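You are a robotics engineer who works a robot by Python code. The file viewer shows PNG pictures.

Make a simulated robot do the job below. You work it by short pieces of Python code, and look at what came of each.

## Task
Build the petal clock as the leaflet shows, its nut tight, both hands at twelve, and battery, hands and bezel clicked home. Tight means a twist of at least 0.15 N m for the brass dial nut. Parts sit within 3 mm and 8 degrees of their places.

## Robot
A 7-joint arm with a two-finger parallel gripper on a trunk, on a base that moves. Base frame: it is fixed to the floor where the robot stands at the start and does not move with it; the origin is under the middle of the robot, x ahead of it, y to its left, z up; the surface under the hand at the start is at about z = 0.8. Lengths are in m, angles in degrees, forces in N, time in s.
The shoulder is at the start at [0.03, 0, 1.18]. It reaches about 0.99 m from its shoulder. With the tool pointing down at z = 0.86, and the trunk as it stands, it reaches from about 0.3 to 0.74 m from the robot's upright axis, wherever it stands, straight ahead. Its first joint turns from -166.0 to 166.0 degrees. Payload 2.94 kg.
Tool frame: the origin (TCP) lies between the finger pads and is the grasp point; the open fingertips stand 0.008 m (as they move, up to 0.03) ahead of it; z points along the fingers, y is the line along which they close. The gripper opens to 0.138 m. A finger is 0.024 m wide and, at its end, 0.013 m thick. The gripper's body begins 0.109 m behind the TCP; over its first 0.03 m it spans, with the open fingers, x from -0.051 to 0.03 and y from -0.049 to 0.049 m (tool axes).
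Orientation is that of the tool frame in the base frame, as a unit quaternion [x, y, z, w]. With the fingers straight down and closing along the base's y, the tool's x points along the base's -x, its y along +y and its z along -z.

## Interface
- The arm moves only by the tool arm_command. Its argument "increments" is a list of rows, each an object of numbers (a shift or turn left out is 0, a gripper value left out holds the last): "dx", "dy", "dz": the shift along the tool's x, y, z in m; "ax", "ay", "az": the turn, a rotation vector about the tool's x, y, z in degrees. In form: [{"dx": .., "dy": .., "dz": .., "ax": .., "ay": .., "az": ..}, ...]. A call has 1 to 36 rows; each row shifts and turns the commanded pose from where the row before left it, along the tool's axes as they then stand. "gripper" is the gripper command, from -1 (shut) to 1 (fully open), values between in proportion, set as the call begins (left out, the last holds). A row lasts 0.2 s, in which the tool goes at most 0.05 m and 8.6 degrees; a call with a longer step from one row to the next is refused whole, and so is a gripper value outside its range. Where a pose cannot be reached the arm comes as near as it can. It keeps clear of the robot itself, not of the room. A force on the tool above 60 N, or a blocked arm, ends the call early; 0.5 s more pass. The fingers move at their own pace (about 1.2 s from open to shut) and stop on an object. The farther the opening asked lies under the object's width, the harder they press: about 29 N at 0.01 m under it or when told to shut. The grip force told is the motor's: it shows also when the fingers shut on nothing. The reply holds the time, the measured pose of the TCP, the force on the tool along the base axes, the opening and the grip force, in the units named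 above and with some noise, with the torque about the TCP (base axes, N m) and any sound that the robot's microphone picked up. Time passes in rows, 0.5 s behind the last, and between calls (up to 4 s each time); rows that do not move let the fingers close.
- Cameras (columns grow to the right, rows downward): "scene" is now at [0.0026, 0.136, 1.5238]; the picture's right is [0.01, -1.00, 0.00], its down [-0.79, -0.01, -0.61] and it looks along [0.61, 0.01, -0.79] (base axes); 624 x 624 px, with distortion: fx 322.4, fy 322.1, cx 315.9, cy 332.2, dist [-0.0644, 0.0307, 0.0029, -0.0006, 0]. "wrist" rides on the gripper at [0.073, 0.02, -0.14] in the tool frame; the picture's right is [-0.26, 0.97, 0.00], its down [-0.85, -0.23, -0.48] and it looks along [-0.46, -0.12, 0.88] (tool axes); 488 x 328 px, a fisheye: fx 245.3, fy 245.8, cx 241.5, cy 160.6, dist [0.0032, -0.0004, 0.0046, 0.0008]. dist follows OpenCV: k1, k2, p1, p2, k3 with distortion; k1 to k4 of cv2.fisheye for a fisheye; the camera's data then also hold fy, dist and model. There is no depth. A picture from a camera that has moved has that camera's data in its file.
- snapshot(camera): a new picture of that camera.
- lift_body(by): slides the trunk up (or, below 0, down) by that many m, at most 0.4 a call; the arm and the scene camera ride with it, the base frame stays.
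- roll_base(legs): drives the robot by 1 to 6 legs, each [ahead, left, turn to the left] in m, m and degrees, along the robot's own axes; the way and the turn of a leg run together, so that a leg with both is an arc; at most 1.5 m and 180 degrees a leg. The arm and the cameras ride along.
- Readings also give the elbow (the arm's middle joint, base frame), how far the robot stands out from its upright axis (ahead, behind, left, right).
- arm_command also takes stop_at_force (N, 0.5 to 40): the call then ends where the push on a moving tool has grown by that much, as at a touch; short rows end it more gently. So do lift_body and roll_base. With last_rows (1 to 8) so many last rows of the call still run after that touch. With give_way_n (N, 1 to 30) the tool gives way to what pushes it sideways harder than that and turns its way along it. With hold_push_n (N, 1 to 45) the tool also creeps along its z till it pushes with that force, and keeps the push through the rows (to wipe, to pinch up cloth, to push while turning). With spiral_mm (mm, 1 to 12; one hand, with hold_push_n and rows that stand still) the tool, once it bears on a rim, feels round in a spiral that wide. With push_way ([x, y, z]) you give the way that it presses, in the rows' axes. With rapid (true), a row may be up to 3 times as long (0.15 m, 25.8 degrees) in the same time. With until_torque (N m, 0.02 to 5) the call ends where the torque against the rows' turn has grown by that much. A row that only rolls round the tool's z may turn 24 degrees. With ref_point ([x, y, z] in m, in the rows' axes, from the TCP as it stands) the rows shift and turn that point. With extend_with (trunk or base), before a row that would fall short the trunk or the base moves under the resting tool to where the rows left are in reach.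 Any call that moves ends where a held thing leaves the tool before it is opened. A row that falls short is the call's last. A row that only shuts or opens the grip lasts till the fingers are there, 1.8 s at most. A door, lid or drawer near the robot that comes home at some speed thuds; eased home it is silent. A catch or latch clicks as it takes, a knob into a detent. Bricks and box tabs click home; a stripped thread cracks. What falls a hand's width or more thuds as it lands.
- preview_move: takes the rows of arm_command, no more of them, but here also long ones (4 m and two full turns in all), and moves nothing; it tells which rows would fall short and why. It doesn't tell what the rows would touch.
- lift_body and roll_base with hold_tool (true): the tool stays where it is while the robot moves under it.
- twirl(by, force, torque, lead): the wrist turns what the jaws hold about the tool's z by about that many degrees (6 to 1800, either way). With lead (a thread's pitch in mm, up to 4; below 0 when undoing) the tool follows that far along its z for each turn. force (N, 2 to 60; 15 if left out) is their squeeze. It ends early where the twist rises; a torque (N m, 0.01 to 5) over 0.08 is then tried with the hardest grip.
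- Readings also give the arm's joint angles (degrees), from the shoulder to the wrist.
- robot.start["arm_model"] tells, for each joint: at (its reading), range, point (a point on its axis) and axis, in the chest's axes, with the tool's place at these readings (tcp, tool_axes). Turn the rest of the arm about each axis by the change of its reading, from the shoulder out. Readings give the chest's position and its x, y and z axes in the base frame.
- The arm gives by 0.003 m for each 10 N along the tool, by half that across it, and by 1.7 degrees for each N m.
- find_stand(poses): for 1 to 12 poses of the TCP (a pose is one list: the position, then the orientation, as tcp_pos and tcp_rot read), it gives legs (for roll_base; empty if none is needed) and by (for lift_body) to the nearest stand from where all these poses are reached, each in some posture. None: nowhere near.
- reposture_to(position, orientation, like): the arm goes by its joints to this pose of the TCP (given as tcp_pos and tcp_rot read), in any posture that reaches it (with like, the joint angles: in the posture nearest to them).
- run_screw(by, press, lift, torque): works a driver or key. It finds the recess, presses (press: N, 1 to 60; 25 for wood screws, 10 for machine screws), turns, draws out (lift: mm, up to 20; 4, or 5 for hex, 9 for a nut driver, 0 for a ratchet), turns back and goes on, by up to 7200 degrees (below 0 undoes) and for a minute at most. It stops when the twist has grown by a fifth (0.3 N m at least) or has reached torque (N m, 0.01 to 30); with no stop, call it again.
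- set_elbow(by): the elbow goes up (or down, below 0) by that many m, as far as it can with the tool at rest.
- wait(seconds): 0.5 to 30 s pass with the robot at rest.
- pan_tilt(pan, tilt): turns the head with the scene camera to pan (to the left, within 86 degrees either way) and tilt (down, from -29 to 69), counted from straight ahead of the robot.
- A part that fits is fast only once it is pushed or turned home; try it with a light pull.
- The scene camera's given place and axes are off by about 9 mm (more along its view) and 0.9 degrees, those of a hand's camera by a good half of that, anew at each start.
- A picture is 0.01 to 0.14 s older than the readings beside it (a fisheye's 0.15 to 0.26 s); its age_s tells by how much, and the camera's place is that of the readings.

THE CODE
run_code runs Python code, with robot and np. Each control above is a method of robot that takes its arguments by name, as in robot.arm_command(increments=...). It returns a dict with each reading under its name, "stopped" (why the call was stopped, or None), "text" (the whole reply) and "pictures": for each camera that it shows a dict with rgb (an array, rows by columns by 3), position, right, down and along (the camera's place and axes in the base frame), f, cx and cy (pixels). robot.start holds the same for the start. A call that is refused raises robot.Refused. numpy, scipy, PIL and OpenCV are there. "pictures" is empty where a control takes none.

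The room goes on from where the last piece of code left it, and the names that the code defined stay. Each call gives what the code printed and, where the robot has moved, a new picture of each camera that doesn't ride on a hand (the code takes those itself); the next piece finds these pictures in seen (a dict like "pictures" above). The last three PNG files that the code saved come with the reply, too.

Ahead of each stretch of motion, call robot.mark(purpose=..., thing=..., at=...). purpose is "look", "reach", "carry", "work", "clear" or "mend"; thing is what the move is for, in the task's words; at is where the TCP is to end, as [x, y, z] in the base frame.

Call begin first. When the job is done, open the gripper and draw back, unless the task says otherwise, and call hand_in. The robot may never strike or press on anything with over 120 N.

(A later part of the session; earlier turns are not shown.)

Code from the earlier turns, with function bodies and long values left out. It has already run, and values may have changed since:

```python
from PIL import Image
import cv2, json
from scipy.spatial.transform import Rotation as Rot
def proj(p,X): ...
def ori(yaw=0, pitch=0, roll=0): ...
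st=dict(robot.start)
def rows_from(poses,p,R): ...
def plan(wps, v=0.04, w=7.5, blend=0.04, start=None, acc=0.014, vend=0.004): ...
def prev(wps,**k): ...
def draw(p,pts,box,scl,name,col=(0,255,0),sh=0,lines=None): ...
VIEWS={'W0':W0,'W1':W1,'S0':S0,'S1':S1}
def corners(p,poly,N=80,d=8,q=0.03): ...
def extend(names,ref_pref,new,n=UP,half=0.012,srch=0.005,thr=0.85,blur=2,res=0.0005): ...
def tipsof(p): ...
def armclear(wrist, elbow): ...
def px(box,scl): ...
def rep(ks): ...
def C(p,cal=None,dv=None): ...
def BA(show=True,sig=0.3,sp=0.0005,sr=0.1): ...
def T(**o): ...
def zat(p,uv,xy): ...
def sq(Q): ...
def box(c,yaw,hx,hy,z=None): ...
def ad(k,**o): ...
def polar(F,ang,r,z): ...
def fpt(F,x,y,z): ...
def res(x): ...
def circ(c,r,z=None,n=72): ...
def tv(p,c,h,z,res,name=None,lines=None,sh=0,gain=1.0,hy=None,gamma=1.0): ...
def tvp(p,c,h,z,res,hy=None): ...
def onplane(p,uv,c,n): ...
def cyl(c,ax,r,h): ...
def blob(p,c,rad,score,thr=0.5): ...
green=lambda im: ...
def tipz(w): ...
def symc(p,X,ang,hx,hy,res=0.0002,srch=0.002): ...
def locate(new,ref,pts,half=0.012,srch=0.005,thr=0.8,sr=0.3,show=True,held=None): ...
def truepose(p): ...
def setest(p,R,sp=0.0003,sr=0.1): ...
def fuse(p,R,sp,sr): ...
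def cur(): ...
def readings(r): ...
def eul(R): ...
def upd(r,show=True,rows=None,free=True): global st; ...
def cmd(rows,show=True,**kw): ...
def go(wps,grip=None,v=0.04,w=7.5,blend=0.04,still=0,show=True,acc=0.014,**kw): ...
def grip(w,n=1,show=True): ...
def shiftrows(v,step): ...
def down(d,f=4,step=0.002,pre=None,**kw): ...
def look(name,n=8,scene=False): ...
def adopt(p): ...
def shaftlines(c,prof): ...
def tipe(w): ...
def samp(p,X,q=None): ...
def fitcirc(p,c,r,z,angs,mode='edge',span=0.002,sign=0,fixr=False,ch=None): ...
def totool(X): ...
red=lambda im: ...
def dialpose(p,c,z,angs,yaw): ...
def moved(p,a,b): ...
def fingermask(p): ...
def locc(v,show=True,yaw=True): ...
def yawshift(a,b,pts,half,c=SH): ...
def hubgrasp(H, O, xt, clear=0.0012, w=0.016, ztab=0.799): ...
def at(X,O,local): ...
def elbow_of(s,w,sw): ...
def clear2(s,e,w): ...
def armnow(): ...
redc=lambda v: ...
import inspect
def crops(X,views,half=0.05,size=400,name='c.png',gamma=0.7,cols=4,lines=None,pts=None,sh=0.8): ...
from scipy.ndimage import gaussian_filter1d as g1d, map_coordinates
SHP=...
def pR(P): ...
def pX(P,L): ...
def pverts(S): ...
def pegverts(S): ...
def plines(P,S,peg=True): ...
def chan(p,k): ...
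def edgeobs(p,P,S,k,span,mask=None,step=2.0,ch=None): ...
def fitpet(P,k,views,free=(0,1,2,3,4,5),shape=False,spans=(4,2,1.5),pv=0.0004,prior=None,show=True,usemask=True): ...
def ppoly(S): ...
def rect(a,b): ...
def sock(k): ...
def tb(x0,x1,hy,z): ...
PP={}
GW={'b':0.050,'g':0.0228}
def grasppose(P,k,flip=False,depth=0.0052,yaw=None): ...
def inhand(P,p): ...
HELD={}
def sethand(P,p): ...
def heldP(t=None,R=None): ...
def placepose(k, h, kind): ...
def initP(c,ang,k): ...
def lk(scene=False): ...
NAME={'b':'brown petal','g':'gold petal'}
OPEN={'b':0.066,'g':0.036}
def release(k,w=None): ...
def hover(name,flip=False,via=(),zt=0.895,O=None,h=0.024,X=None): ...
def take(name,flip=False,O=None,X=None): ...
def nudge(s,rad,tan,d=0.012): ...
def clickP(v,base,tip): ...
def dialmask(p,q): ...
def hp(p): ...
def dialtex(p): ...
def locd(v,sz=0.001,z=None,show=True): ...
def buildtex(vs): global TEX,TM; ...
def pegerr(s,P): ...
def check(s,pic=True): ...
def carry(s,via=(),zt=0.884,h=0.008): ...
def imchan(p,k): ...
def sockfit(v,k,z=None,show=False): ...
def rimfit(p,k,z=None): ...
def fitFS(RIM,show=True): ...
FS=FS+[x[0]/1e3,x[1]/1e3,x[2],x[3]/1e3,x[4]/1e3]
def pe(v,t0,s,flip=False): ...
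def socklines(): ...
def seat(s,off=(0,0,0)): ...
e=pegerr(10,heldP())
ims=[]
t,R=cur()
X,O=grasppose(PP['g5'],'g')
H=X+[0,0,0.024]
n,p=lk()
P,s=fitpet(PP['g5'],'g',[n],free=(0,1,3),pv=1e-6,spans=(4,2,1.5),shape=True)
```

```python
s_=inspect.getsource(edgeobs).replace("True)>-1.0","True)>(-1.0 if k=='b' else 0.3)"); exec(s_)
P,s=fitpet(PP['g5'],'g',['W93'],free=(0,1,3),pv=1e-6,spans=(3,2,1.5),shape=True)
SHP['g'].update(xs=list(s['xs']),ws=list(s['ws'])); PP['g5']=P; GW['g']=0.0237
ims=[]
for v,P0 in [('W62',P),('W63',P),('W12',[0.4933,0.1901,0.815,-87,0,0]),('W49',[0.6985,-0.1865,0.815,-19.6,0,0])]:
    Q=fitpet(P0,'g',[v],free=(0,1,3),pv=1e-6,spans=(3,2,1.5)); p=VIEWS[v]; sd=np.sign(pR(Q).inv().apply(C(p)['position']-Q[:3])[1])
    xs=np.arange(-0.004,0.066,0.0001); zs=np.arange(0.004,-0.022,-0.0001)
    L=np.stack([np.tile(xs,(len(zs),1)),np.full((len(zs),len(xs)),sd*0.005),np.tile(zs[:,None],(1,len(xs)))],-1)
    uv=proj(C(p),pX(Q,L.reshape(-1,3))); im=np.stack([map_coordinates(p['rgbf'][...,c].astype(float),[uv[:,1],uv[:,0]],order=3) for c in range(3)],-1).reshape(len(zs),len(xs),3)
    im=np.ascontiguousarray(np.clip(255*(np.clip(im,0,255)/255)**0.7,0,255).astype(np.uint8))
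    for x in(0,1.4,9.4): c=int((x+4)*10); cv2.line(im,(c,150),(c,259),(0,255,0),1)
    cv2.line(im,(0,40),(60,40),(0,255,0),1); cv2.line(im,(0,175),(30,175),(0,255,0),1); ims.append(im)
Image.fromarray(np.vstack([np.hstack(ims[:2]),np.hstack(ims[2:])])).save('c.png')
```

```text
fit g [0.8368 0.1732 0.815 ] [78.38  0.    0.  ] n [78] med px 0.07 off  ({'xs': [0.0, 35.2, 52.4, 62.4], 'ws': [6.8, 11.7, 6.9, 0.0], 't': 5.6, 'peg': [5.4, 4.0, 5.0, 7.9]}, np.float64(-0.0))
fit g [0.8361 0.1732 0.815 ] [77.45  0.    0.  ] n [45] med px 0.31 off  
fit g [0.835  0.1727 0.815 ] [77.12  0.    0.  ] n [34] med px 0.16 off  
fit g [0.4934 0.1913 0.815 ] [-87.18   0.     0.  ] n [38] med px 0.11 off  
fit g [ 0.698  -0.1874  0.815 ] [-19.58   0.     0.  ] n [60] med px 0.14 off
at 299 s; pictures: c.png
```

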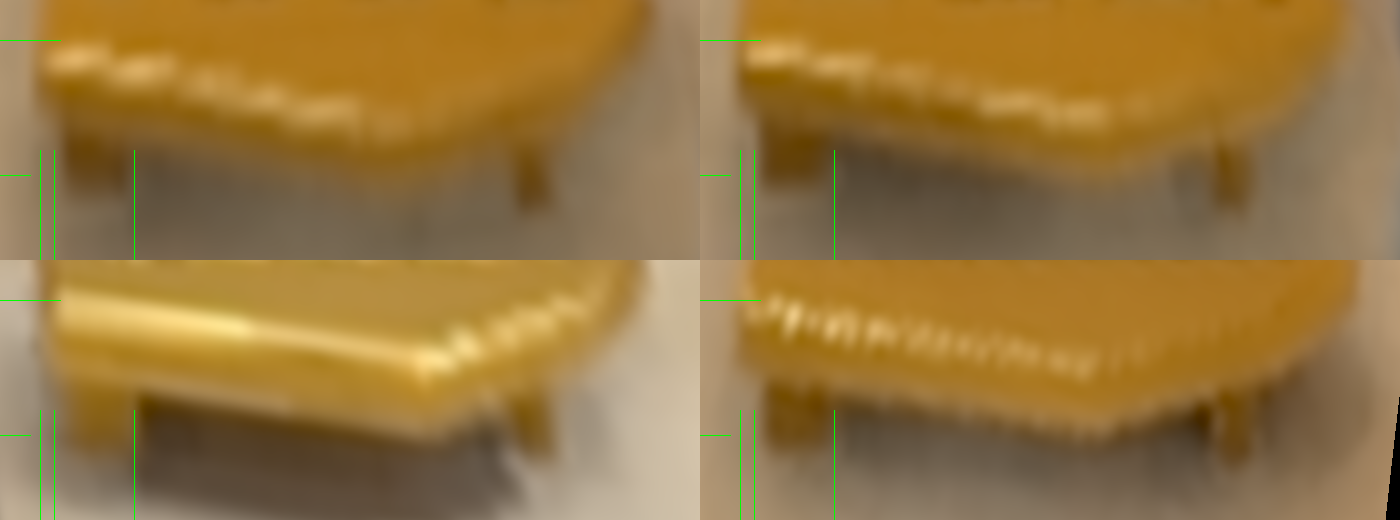

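```python
SHP['g']['peg']=[0.0055,0.0035,0.0045,0.0079]
s_=inspect.getsource(take).replace("r=go([(X,O)],v=0.012,acc=0.008)","r=go([(X,O)],v=0.012,acc=0.008,grip=G(OPEN[k]))").replace("P=fitpet(P,k,[n],free=(0,1,2,3),pv=1e-6); sethand","P=fitpet(P,k,[n],free=(0,1,2,3),pv=1e-6,prior=[1,1,0.0001,100,1,1]); crops(pX(P,[0.03,0,-0.003]),[n],0.05,600,'e.png',cols=1,lines=plines(P,SHP[k],False)); sethand"); exec(s_)
take('g5')
carry(11,via=[([0.815,0.145,0.878],ori(58))],zt=0.876)
```

```text
t 299.6 est [0.8428 0.2032 0.8409] [78.37 -0.09  0.08] inn [-0.4 -0.9  0.6] F [0.2, -0.3, -0.1] T [-0.01, 0.0, 0.01] open 0.0359 g 0.1 |  
t 300.6 est [0.8428 0.2032 0.8409] [78.37 -0.09  0.08] inn [-0.3 -0.6  0.2] F [0.18, -0.11, 0.05] T [-0.02, 0.02, 0.01] open 0.024 g 29.4 |  
fit g [0.8365 0.1735 0.8152] [77.86  0.    0.  ] n [67] med px 0.14 off  
in hand (array([30.37,  0.2 , 25.78]), array([ 0.08, -0.09,  0.52]))
t 303.5 est [0.8115 0.0521 0.8647] [25.43 -0.02  0.08] inn [-1.5 -0.9 -1.1] F [0.25, -0.06, -0.09] T [0.03, -0.04, 0.01] open 0.024 g 29.0 |  
elbow [0.4786 0.0772 1.2497] swivel 17.8 clear shelf,leaflet [0.069 0.101] q [23.4, 54.1, 21.4, 63.2, -18.8, 65.9, -28.1]
locd W95 2537 ncc 0.98 shift [ 0.03  0.55  0.05 -0.02] -> [0.8116 0.0526 0.8647] [25.4  -0.02  0.08]
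fit g [0.7845 0.0399 0.8391] [25.05  0.02  0.08] n [66] med px 0.12 off  
in hand (array([29.96,  0.09, 25.62]), array([0.  , 0.  , 0.36])) peg [-0.8  0.4 20.9] [-0.4  0.3 21. ]
at 304 s; pictures: scene, e.png, c.png
```

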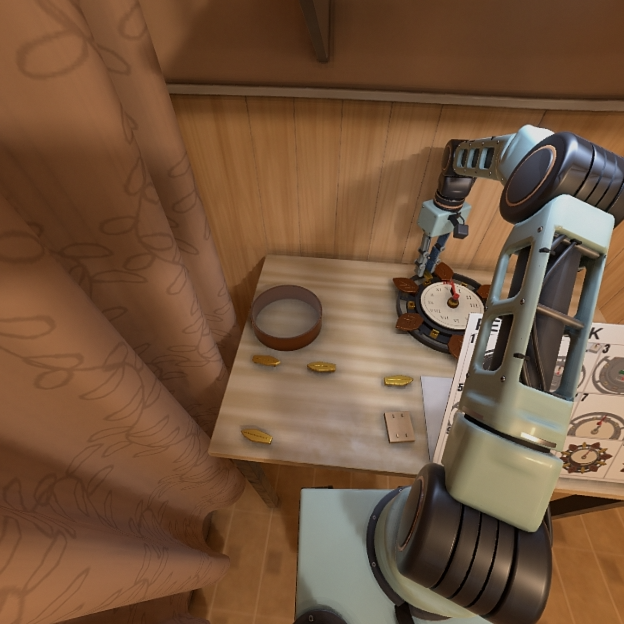

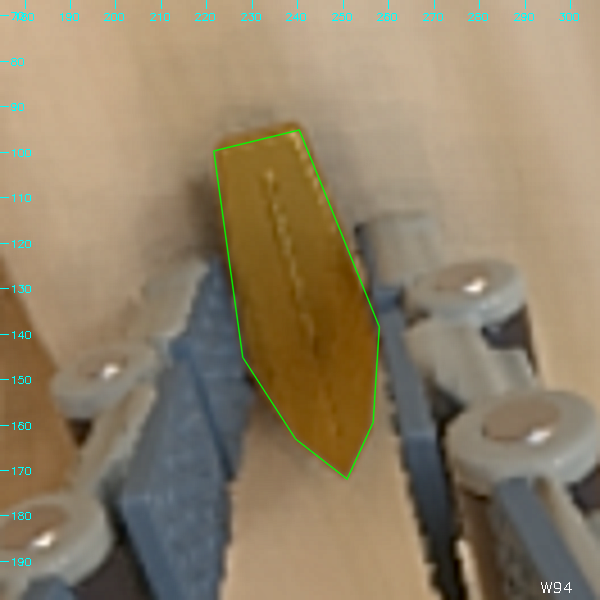

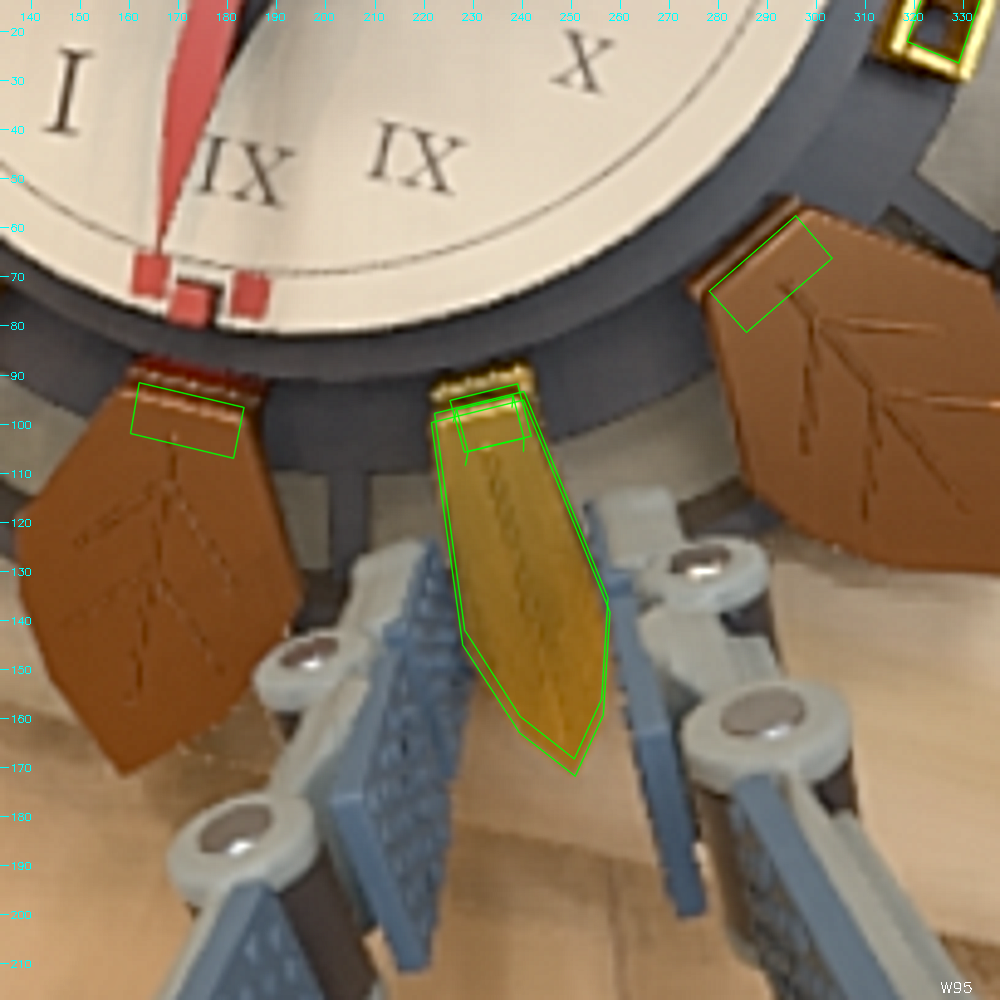

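```python
def mix(w=0.5):
    t,R=truepose(VIEWS[HELD['n']]); d=R.inv().apply(HELD['P'][:3]-t)-HELD['t0']
    if np.linalg.norm(d[:2])<0.001: HELD['t']=HELD['t0']+w*d
mix(); ok=seat(11); print(ok)
PP['g6']=fitpet([0.698,-0.1874,0.815,-19.6,0,0],'g',['W49'],free=(0,1,3),pv=1e-6,spans=(3,2,1.5))
PP['g1']=fitpet([0.4933,0.1901,0.815,-87,0,0],'g',['W4'],free=(0,1,3),pv=1e-6,spans=(3,2,1.5))
s=VIEWS['SW61']
def sc(name,base,tip): PP[name]=np.array(clickP('SW61',base,tip))
sc('g2',(335.5,367),(306.8,366)); sc('g3',(252.5,358),(279.5,360.5)); sc('g4',(272,439.5),(241,430.5))
for k in['g2','g3','g4']: print(k,np.round(PP[k],4))
```

```text
corr [ 0.7  -0.01 -5.45]
locd W96 2459 ncc 0.98 shift [-0.33  0.18  2.08 -0.01] -> [0.8117 0.0527 0.8613] [25.44 -0.04  0.02]
peg [-0.5  0.3 17.5]
stopped in row 8: th [-0.1, -0.5, -0.4] [0.8118, 0.0515, 0.85]
locd W97 2374 ncc 0.97 shift [0.53 1.05 0.92 0.  ] -> [0.8131 0.0528 0.8503] [25.47  0.02  0.08]
top z 0.8246 0.8242 peg rad/tan mm [ 0.9 -0.1] [ 1.4 -0.2] yaw err 0.3
True
fit g [ 0.698  -0.1874  0.815 ] [-19.58   0.     0.  ] n [60] med px 0.14 off  
fit g [0.4933 0.1901 0.815 ] [-86.88   0.     0.  ] n [75] med px 0.16 off  
0.06196845836197831
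0.0602690161587688
0.06282926230349457
g2 [ 0.5215  0.2931  0.815  88.5962  0.      0.    ]
g3 [  0.5414   0.4752   0.815  -95.175    0.       0.    ]
g4 [ 0.3622  0.4152  0.815  75.2121  0.      0.    ]
at 306 s; pictures: scene, d.png
```

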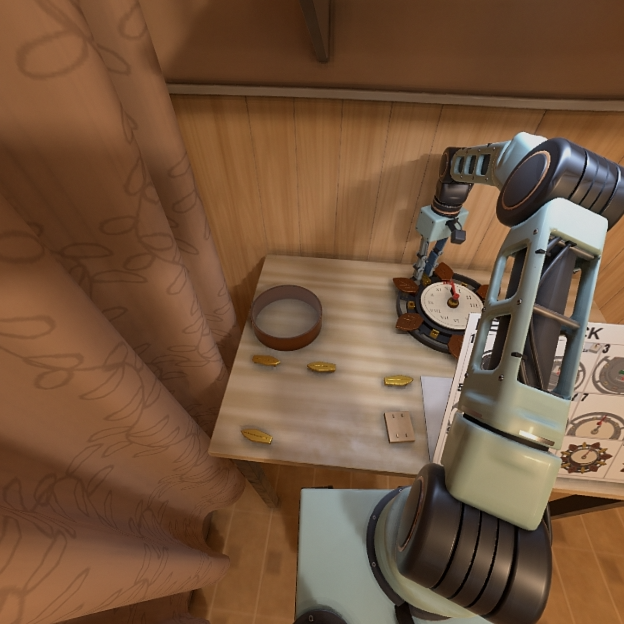

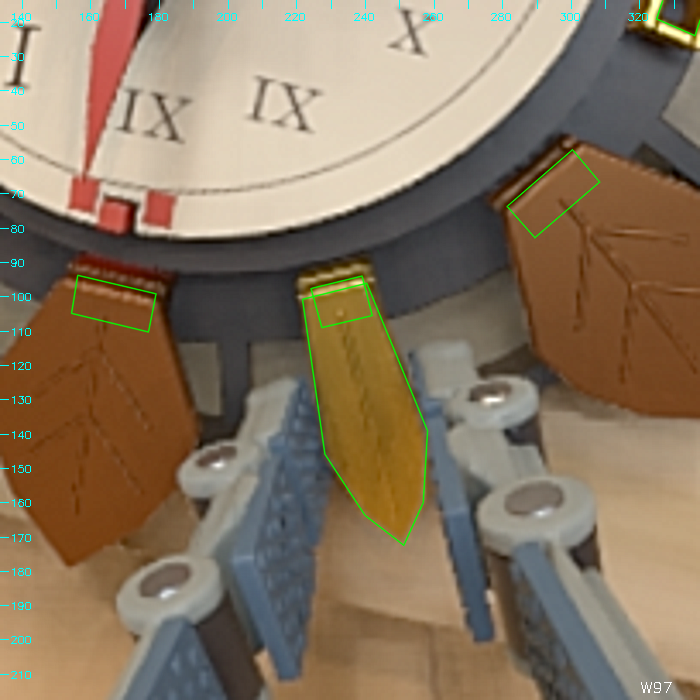

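```python
OPEN['g']=0.035
s_=inspect.getsource(seat).replace("((t+X)/2,O),(X,O),(X,O)]","(t+0.6*(X-t),O),(X,O),(X,O),(X,O)]"); exec(s_)
release('g')
hover('g6',via=[([0.803,-0.07,0.89],ori(0))],zt=0.888)
```

```text
t 306.9 est [0.8131 0.0528 0.8503] [25.47  0.02  0.08] inn [-0.6 -1.  -0.8] F [0.27, 0.06, 0.25] T [0.0, -0.01, -0.02] open 0.0342 g 0.0 |  
t 309.8 est [ 0.7265 -0.1986  0.8637] [-19.44  -0.03   0.2 ] inn [-1.2 -1.3 -2.2] F [0.66, 0.32, -0.27] T [-0.02, 0.0, 0.03] open 0.0351 g 0.1 |  
elbow [ 0.439  -0.0172  1.2235] swivel 10.0 clear shelf,leaflet [0.103 0.097] q [40.8, 58.2, 10.9, 53.0, -9.6, 69.5, -12.4]
fit g [ 0.6985 -0.1878  0.8153] [-19.05   0.     0.  ] n [78] med px 0.14 off
at 310 s; pictures: scene, c.png
```

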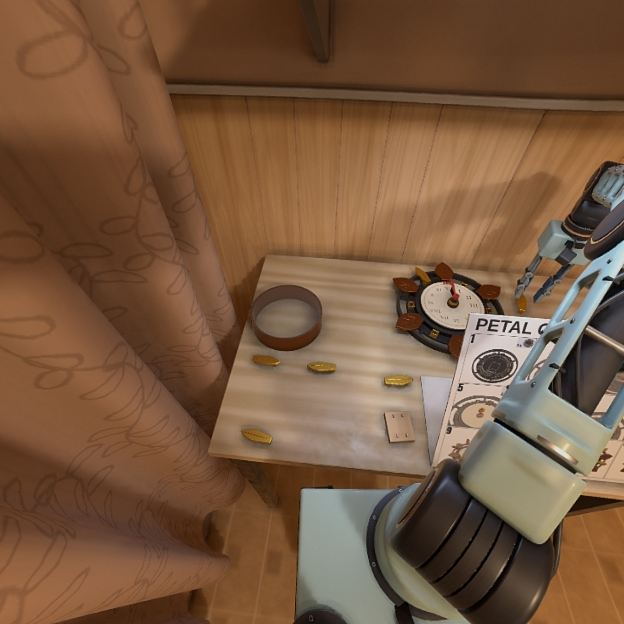

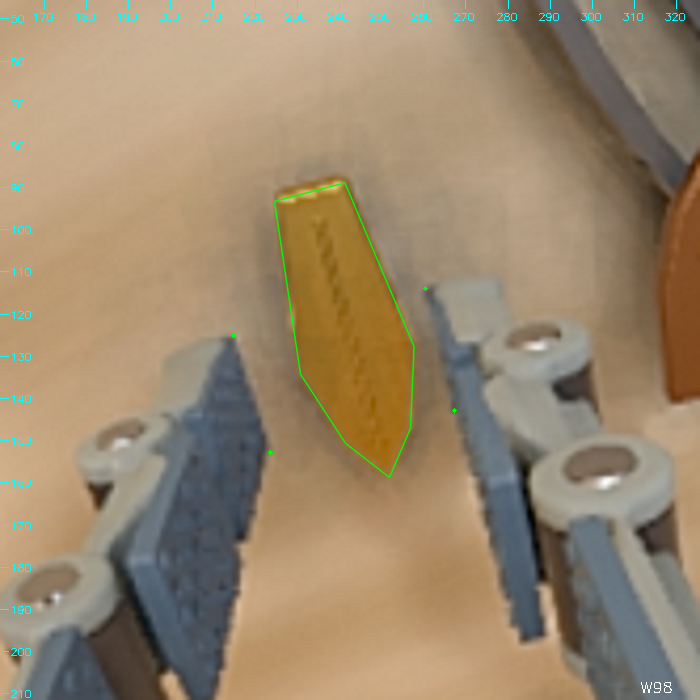

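```python
take('g6')
carry(1,zt=0.88)
mix(); e=pegerr(1,heldP())
if np.linalg.norm(e[:2])<4: ok=seat(1); print(ok)
```

```text
t 310.9 est [ 0.7278 -0.1977  0.8407] [-19.23   0.06  -0.13] inn [-0.1  0.6 -0.7] F [0.1, 0.0, 0.6] T [-0.01, -0.03, 0.0] open 0.0351 g 0.1 |  
t 311.9 est [ 0.7278 -0.1977  0.8407] [-19.23   0.06  -0.13] inn [-0.2  0.8 -0.4] F [-0.11, -0.08, 0.03] T [0.01, 0.0, 0.0] open 0.0239 g 28.5 |  
fit g [ 0.6979 -0.188   0.8154] [-18.23   0.     0.  ] n [62] med px 0.2 off  
in hand (array([31.39, -0.6 , 25.29]), array([-0.13,  0.06, -1.  ]))
t 314.2 est [ 0.803  -0.0708  0.8649] [-36.    -0.11   0.21] inn [ 0.7 -1.4  0.1] F [0.13, 0.14, -0.36] T [-0.01, -0.03, 0.03] open 0.0239 g 28.4 |  
elbow [0.485  0.0465 1.2242] swivel 7.6 clear shelf,leaflet [0.093 0.082] q [27.0, 59.1, 9.4, 51.1, -8.2, 70.4, 16.4]
locd W100 3139 ncc 0.99 shift [ 0.91  1.42  0.27 -0.07] -> [ 0.8038 -0.0694  0.8652] [-36.06  -0.11   0.21]
fit g [ 0.7783 -0.0515  0.8392] [-34.95   0.11   0.21] n [62] med px 0.16 off  
in hand (array([31.17, -0.6 , 26.01]), array([ 0.  ,  0.  , -1.11])) peg [ 0.7  1.2 21.8] [ 0.9  1.2 21.1]
corr [-1.35 -0.43 -5.94]
locd W101 3157 ncc 0.99 shift [ 0.28  0.76  0.2  -0.03] -> [ 0.8025 -0.0692  0.8593] [-36.05   0.1   -0.06]
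peg [-0.3  0.5 15.5]
stopped in row 5: th [1.9, -0.3, -0.3] [0.8012, -0.0713, 0.8568]
locd W102 3129 ncc 0.99 shift [ 1.89  1.03  0.76 -0.06] -> [ 0.8028 -0.0699  0.8577] [-36.     0.43  -0.05]
top z 0.8318 0.8305 peg rad/tan mm [0.5 0.1] [ 1.2 -0. ] yaw err 0.2
False
at 317 s; pictures: scene, e.png, c.png, d.png
```

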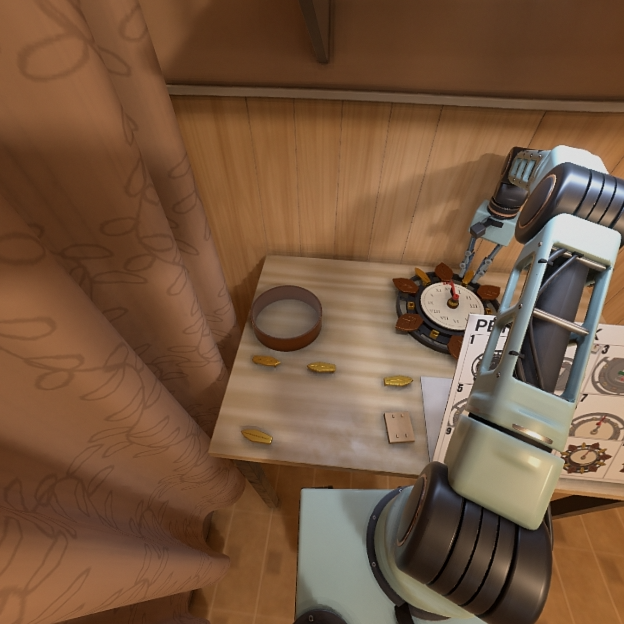

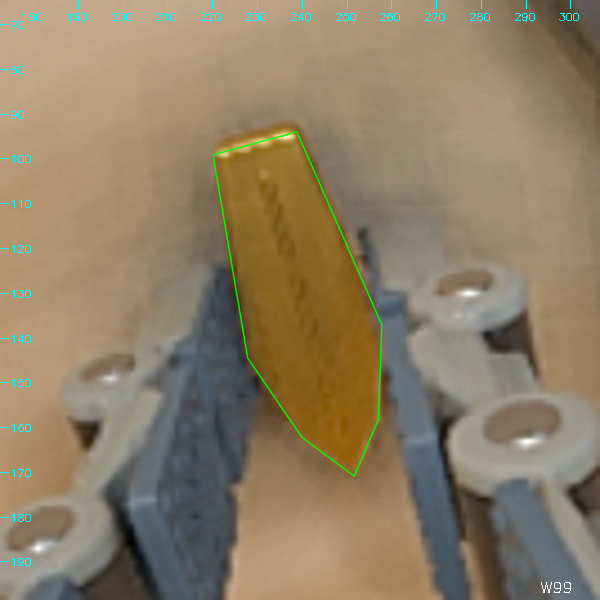

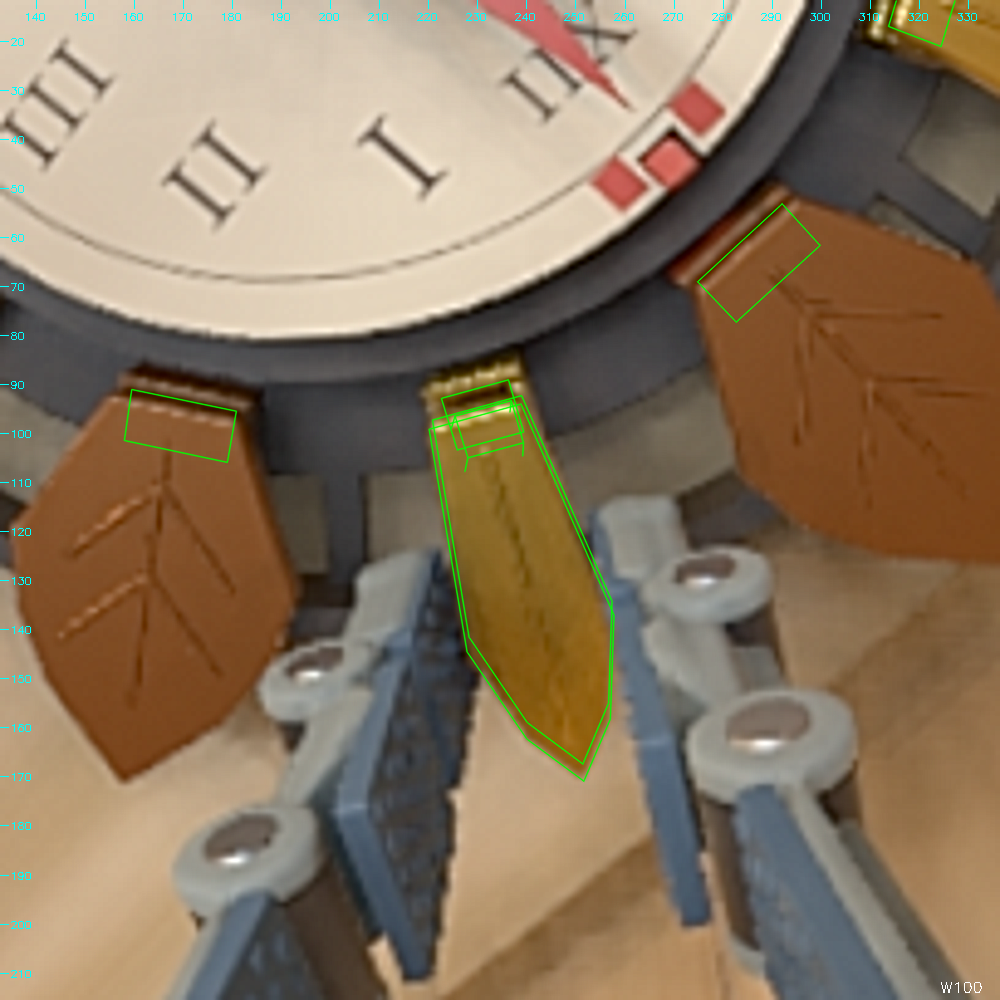

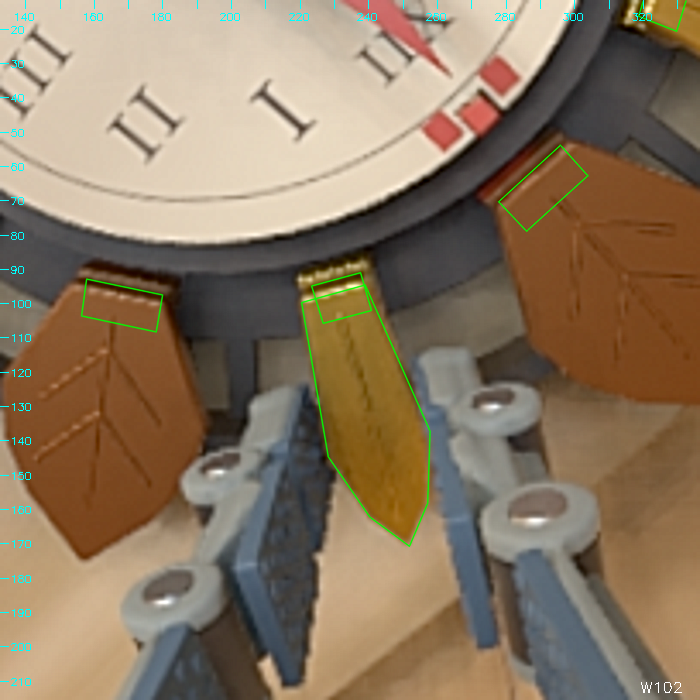

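```python
ims=[]
for v in ['W96','W97','W101','W102']:
    p=VIEWS[v]; q=dict(C(p),rgb=np.clip(255*(p['rgbf']/255)**0.8,0,255).astype(np.uint8))
    ims.append(draw(q,None,(212,80,252,120),9,None,sh=0.5))
print(st['text'])
Image.fromarray(np.hstack(ims)).save('c.png')
```

```text
t: 316.6
tcp_pos: [0.8012, -0.0713, 0.8568]
tcp_rot: [0.309, 0.951, -0.002, 0.003]
ft_force: [1.9, -0.3, -0.3]
torque: [-0.01, -0.09, -0.03]
opening: 0.0239
gripper_force: 29.2
joint angles: [26.9, 58.9, 9.0, 52.8, -8.5, 68.5, 16.7]
elbow: [0.4851, 0.0479, 1.2231]
joints allow a turn about the tool's z of: [170.0, -200.0]
trunk travel left (down, up): [-0.287, 0.167]
robot x, y, heading: [0.16, 0.1914, -0.2]
stands out: [0.694, 0.283, 0.283, 0.316]
chest position: [0.16, 0.1905, 1.0674]
chest axes: [[1.0, -0.0031, -0.0003], [0.0031, 1.0, 0.0001], [0.0003, -0.0001, 1.0]]
head pan, tilt: [0.7, 52.3]
stopped in row 5: the force on the tool changed by as much as was asked; the commanded pose now lies on the row's line, as far along as the tool got
at 317 s; pictures: c.png
```

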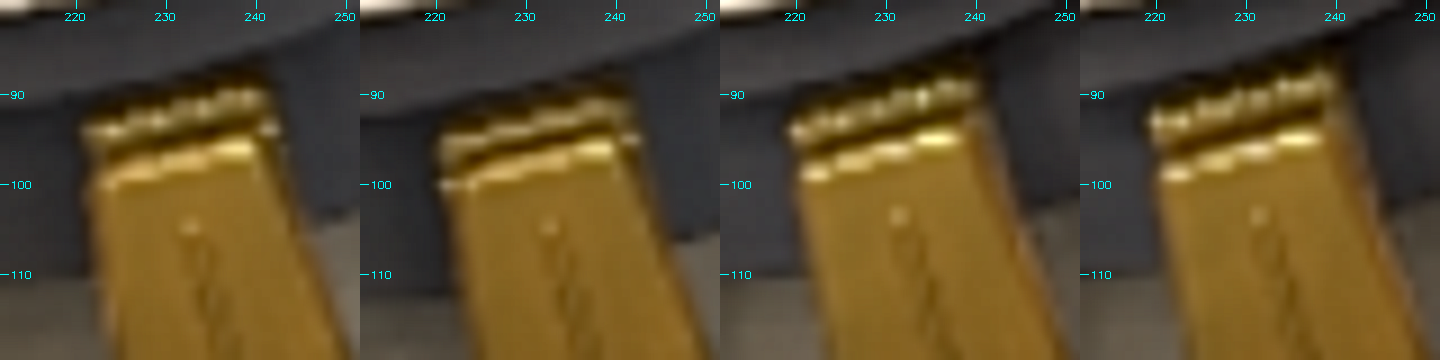

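```python
v=Rot.from_euler('z',FS[2]-30,degrees=True).apply([0.0005,0.0002,-0.0005])
r=cmd(shiftrows(v,0.002)+shiftrows([0,0,-0.0105],0.0015),stop_at_force=4)
print(check(1))
```

```text
t 318.9 est [ 0.8024 -0.0713  0.8494] [-35.94   0.2   -0.1 ] inn None F [0.4, -0.4, 0.1] T [-0.02, 0.0, 0.01] open 0.0239 g 29.7 | stopped in row 8: the force on the tool changed by as much a {'stopped in row 8': "the force on the tool changed by as much as was asked; the commanded pose now lies on the row's line, as far along as the tool got"}
locd W103 3052 ncc 0.99 shift [ 0.67  1.57  0.36 -0.07] -> [ 0.803  -0.0698  0.8498] [-36.01   0.2   -0.1 ]
top z 0.824 0.8227 peg rad/tan mm [0.5 0.3] [1.4 0.1] yaw err 0.2
True
at 319 s; pictures: scene, d.png
```

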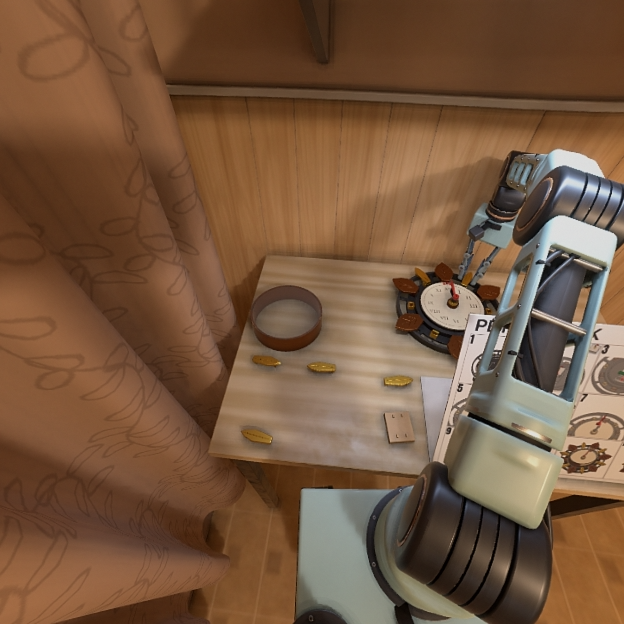

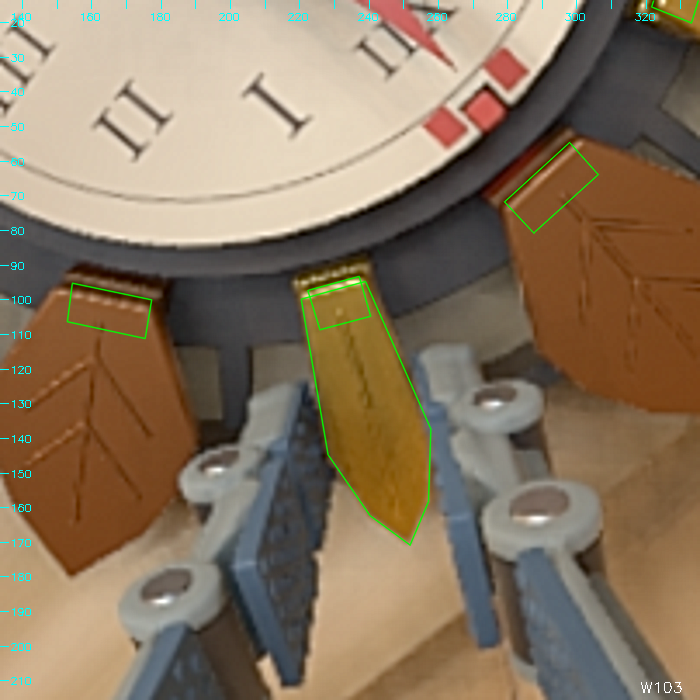

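```python
SHP['g']['peg'][0]=0.0049
def leanpose(P,pitch):
    O=ori(P[3],pitch); return at(pX(P,[0.0352,0,-0.0055]),O,[-0.004,0,tipe(0.0237)]),O
X,O=leanpose(PP['g1'],7); H=X-O.apply([0,0,0.024]); print(X,H); t,R=cur()
wps=[([t[0],t[1],0.895],None),([0.72,0.04,0.906],ori(-55,2)),([0.585,0.185,0.898],ori(-80,6)),([0.512,0.174,0.884],O),(H,O)]
# clearance of the hand's body from the leaflet's left edge along the way
E=np.linspace([0.325,0.121,0.80],[0.471,0.11,1.065],60); E=np.r_[E,np.linspace([0.471,0.11,1.065],[0.44,-0.32,1.065],80)]
def bodyclear(path):
    m=1
    for p_,R_ in path:
        L=R_.inv().apply(E-p_)
        for lo,hi in(([-0.051,-0.049,-0.18],[0.03,0.049,-0.109]),([0.03,-0.005,-0.17],[0.098,0.045,-0.12]),([-0.016,-0.045,-0.109],[0.016,0.045,0.03]),([-0.045,-0.045,-0.32],[0.045,0.045,-0.18])):
            m=min(m,np.linalg.norm(np.maximum(np.maximum(np.array(lo)-L,L-np.array(hi)),0),axis=1).min())
    return round(m,4)
print('clear',bodyclear(plan(wps+[(X,O)],blend=0.035)))
prev(wps+[(X,O)])
```

```text
[0.4947 0.1628 0.84  ] [0.4946 0.1657 0.8638]
clear 0.0185
every row is in reach
at 319 s; pictures: scene
```

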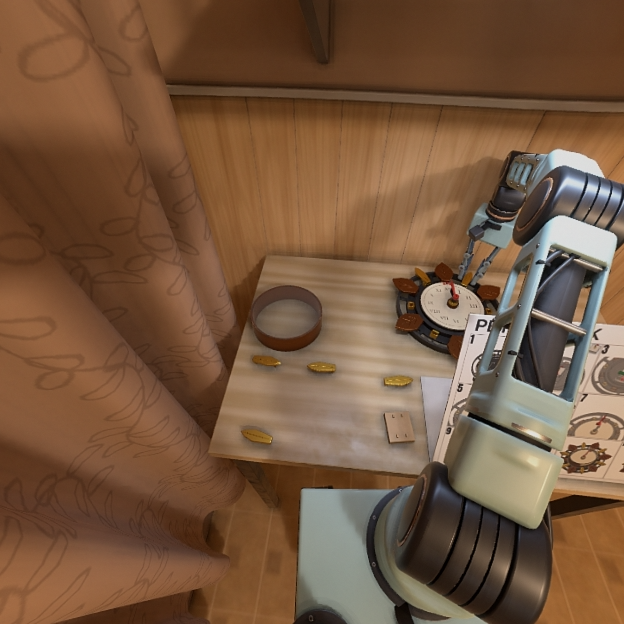

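```python
release('g')
robot.mark(purpose='reach',thing='gold petal',at=X.tolist())
r=go(wps,still=2,blend=0.035)
n,p=lk(); armnow()
P=fitpet(PP['g1'],'g',[n],free=(0,1,2,3),pv=1e-6,spans=(6,4,2,1.5),prior=[1,1,0.0002,100,1,1]); PP['g1']=P
crops(pX(P,[0.035,0,-0.003]),[n],0.07,800,'c.png',cols=1,lines=plines(P,SHP['g'],False),pts=tipsof(p))
```

```text
t 319.5 est [ 0.803  -0.0698  0.8498] [-36.01   0.2   -0.1 ] inn [-0.8 -1.6 -0.1] F [-0.08, -0.37, 0.79] T [0.0, -0.04, 0.0] open 0.0343 g 0.1 |  
t 323.4 est [0.4942 0.1651 0.8637] [-86.98   7.04  -0.12] inn [-0.7 -1.  -0.2] F [0.0, 0.25, 0.1] T [0.0, 0.02, -0.01] open 0.035 g 0.1 |  
elbow [0.2762 0.1955 1.4094] swivel -0.4 clear shelf,leaflet [0.125 0.062] q [-4.7, 8.2, -3.4, 139.1, -12.1, 33.1, 98.4]
fit g [0.4928 0.1903 0.8155] [-86.53   0.     0.  ] n [70] med px 0.17 off
at 323 s; pictures: scene, c.png
```

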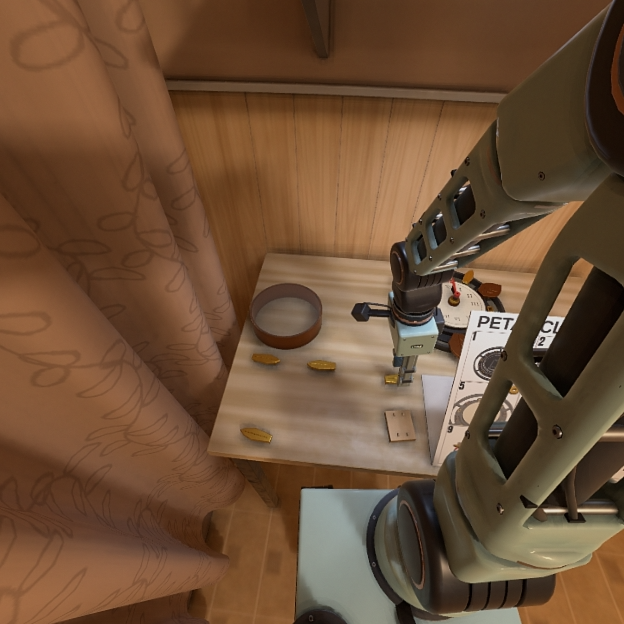

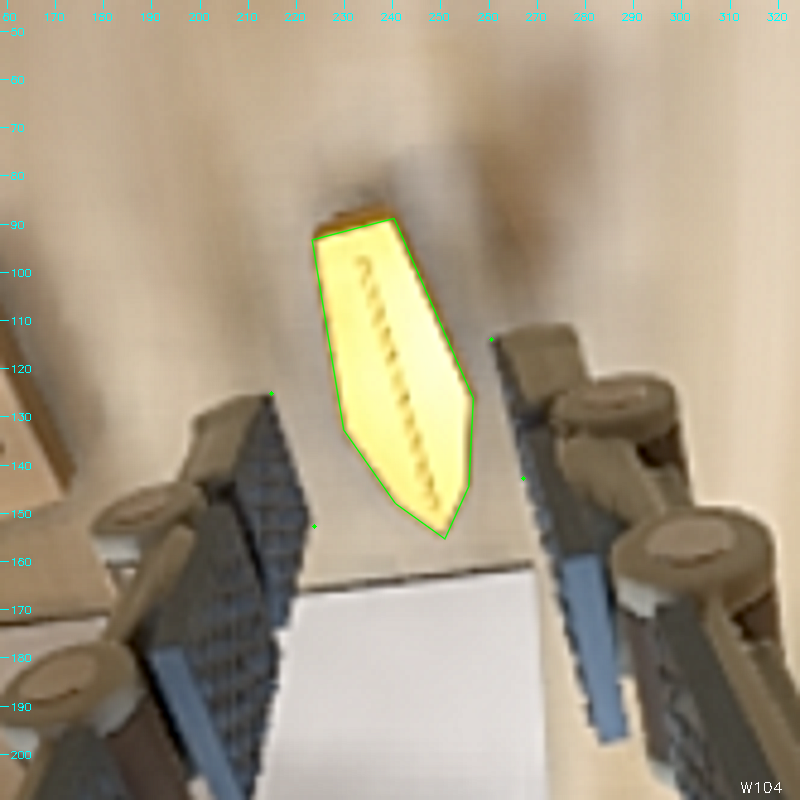

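```python
X,O=leanpose(PP['g1'],7)
take('g1',O=O,X=X)
Xs,Os=placepose(5,0.008,'g'); t,R=cur()
via=[([0.575,0.16,0.884],ori(-105,7)),([0.598,0.04,0.884],ori(-138,7))]
c=bodyclear(plan([([t[0],t[1],0.88],None),*via,(Xs+[0,0.012,0.018],Os),(Xs,Os)],blend=0.03)); print(c,Xs,eul(Os))
if c>0.012:
    carry(5,via=via,zt=0.88)
```

```text
t 324.5 est [0.4947 0.1626 0.8405] [-86.48   7.01  -0.1 ] inn [ 0.4 -0.6  0.1] F [0.5, 0.4, 0.8] T [0.01, 0.0, 0.02] open 0.035 g 0.1 |  
t 325.5 est [0.4947 0.1626 0.8405] [-86.48   7.01  -0.1 ] inn [ 0.1 -0.3  0.1] F [-0.13, -0.31, -0.13] T [0.03, -0.02, -0.03] open 0.0237 g 29.0 |  
fit g [0.4929 0.1903 0.8149] [-86.75   0.     0.  ] n [55] med px 0.12 off  
in hand (array([30.67,  0.04, 22.04]), array([-0.09,  7.01,  0.27]))
0.015 [ 0.5923 -0.0499  0.8652] [-154.8     7.01   -0.1 ]
t 328.8 est [ 0.5927 -0.0488  0.8655] [-154.9     6.97    0.25] inn [0.6 1.6 0.5] F [-0.23, -0.05, -0.49] T [0.0, 0.01, -0.01] open 0.0237 g 28.9 |  
elbow [0.3955 0.1314 1.3518] swivel -9.3 clear shelf,leaflet [0.053 0.118] q [13.3, 31.3, -17.8, 103.7, 4.2, 50.2, 123.0]
locd W106 3308 ncc 0.98 shift [ 1.58  1.07  0.29 -0.09] -> [ 0.5942 -0.0476  0.8658] [-154.99    6.97    0.25]
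fit g [ 0.617  -0.0367  0.8363] [-155.31    0.04    0.35] n [56] med px 0.1 off  
in hand (array([28.65, -0.37, 26.18]), array([-0.08,  7.01,  0.36])) peg [-2.7 -1.  22.1] [-0.2 -1.4 18.3]
at 329 s; pictures: scene, e.png, c.png
```

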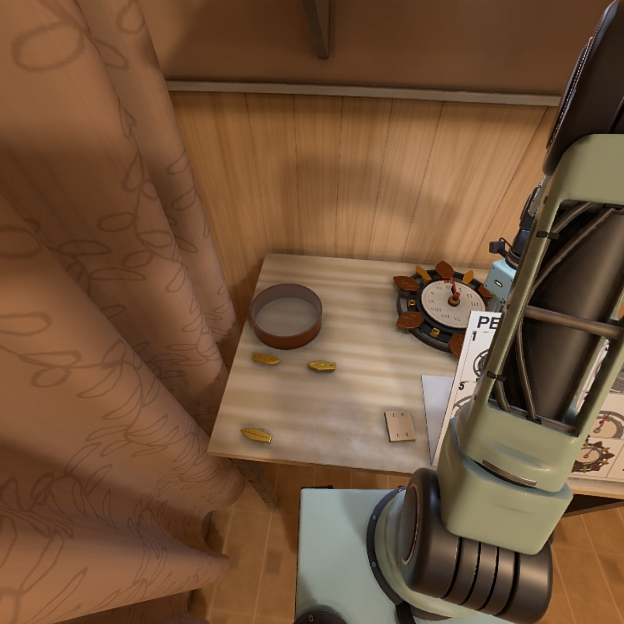

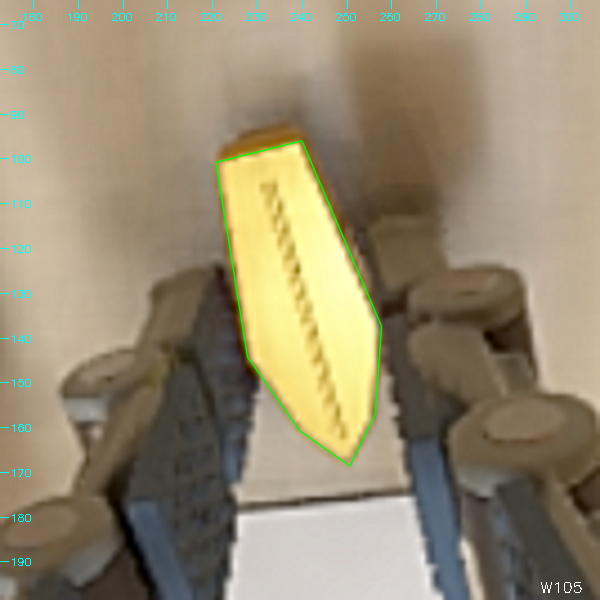

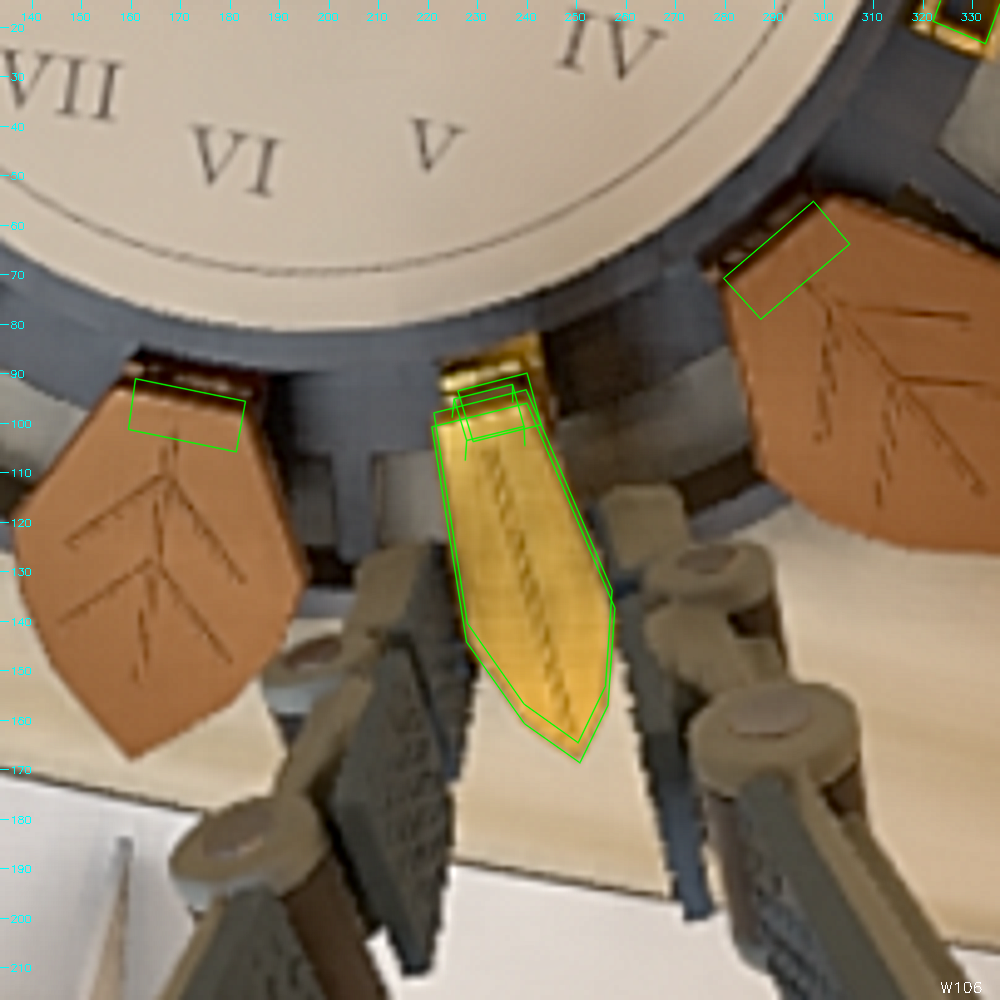

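```python
s_=inspect.getsource(seat).replace("stop_at_force=2.5","stop_at_force=3.5"); exec(s_)
ok=seat(5); print(ok)
```

```text
Traceback (most recent call last):
  File "code140", line 2, in <module>
    s_=inspect.getsource(seat).replace("stop_at_force=2.5","stop_at_force=3.5"); exec(s_)
       ~~~~~~~~~~~~~~~~~^^^^^^
OSError: could not get source code
at 329 s; pictures: none, as the robot has not moved
```

```python
def seat(s,off=(0,0,0)):
    k=HELD['k']; X,O=placepose(s,0.002,k); X=X+off; t,R=cur(); print('corr',np.round((X-t)*1000,2))
    robot.mark(purpose='work',thing=NAME[k],at=(X-[0,0,0.0095]).tolist())
    r=cmd(rows_from([(t+0.6*(X-t),O),(X,O),(X,O),(X,O)],t,R),show=False)
    n,p=lk(); locd(n); adopt(p); t,R=cur(); e=pegerr(s,heldP()); print('peg',e)
    X,_=placepose(s,0.0013,k); pg=pX(heldP(),[SHP[k]['peg'][0],0,0]); d=(sock(s)+off-pg)*[1,1,0]
    rows=shiftrows(d+[0,0,min(X[2]-t[2],0)],0.003)+([dict(dx=0)] if np.linalg.norm(d)>0.0003 else [])+shiftrows([0,0,-0.012],0.002)
    r=cmd(rows,stop_at_force=3.5,show=False); print(r['stopped'] and r['stopped'][:20],r['ft_force'],r['torque'],r['tcp_pos'])
    return check(s)
ok=seat(5); print(ok)
```

```text
corr [-1.93 -2.25 -6.62]
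locd W107 3251 ncc 0.97 shift [-0.47 -0.37 -0.06 -0.08] -> [ 0.5915 -0.0502  0.859 ] [-154.93    6.92   -0.13]
peg [ 0.9 -0.  15.4]
stopped in row 8: th [0.1, -0.9, 0.9] [0.03, -0.03, -0.02] [0.5908, -0.0517, 0.8489]
locd W108 3174 ncc 0.96 shift [ 1.79  0.76  0.39 -0.03] -> [ 0.5923 -0.0499  0.8494] [-154.96    6.79   -0.15]
top z 0.8239 0.8212 peg rad/tan mm [-0.   0.1] [ 1.7 -0.1] yaw err -0.4
True
at 332 s; pictures: scene, d.png
```

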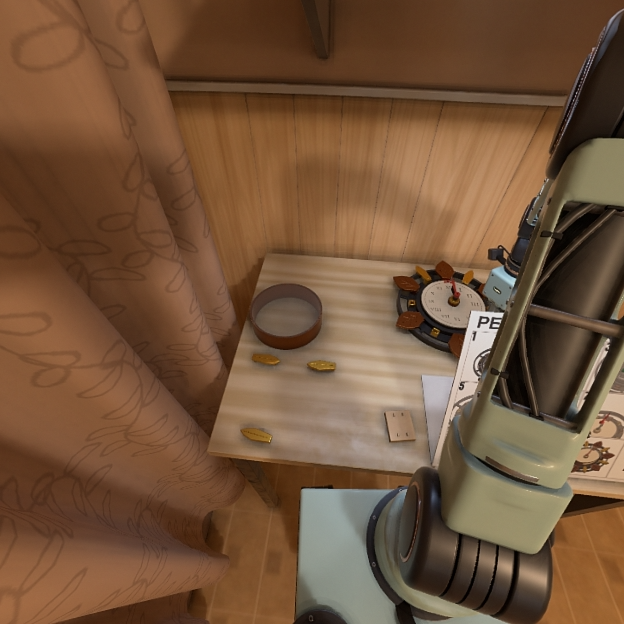

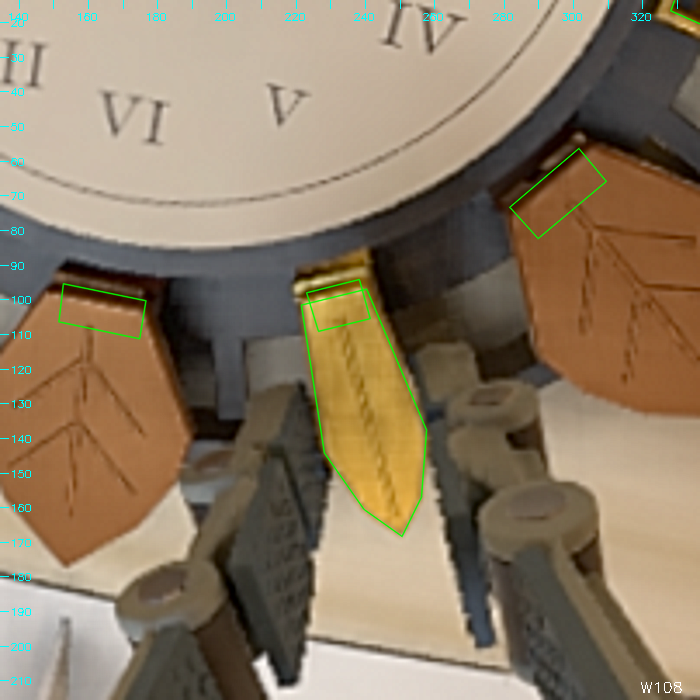

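```python
BZ=np.array([0.655,0.40,0.85])
out=[]
for n,p in VIEWS.items():
    if n[0]!='W': continue
    X=np.array([polar([0.655,0.40,0],a,0.083,0.85) for a in range(0,360,10)]); uv=proj(C(p),X); ok=(uv[:,0]>0)&(uv[:,0]<487)&(uv[:,1]>0)&(uv[:,1]<327); u=np.clip(uv.astype(int),0,[487,327]); ok&=fingermask(p)[u[:,1],u[:,0]]==0
    if ok.sum()>14: out.append((n,int(ok.sum()),round(float(np.linalg.norm(C(p)['position']-BZ)),2)))
print(out)
crops(BZ-[0,0,0.02],['W88','W77','W83','W4','W3','W2'],0.13,500,'c.png',cols=3,sh=0.5)
```

```text
[('W0', 36, 0.57), ('W1', 36, 0.73), ('W2', 19, 0.43), ('W3', 23, 0.29), ('W4', 15, 0.25), ('W5', 25, 0.32), ('W6', 15, 0.29), ('W28', 21, 0.24), ('W29', 16, 0.23), ('W30', 16, 0.23), ('W47', 27, 0.48), ('W48', 25, 0.48), ('W49', 24, 0.47), ('W50', 24, 0.47), ('W51', 28, 0.48), ('W52', 17, 0.21), ('W53', 15, 0.15), ('W54', 15, 0.14), ('W55', 15, 0.14), ('W88', 18, 0.23), ('W89', 16, 0.21), ('W93', 15, 0.34)]
at 332 s; pictures: c.png
```

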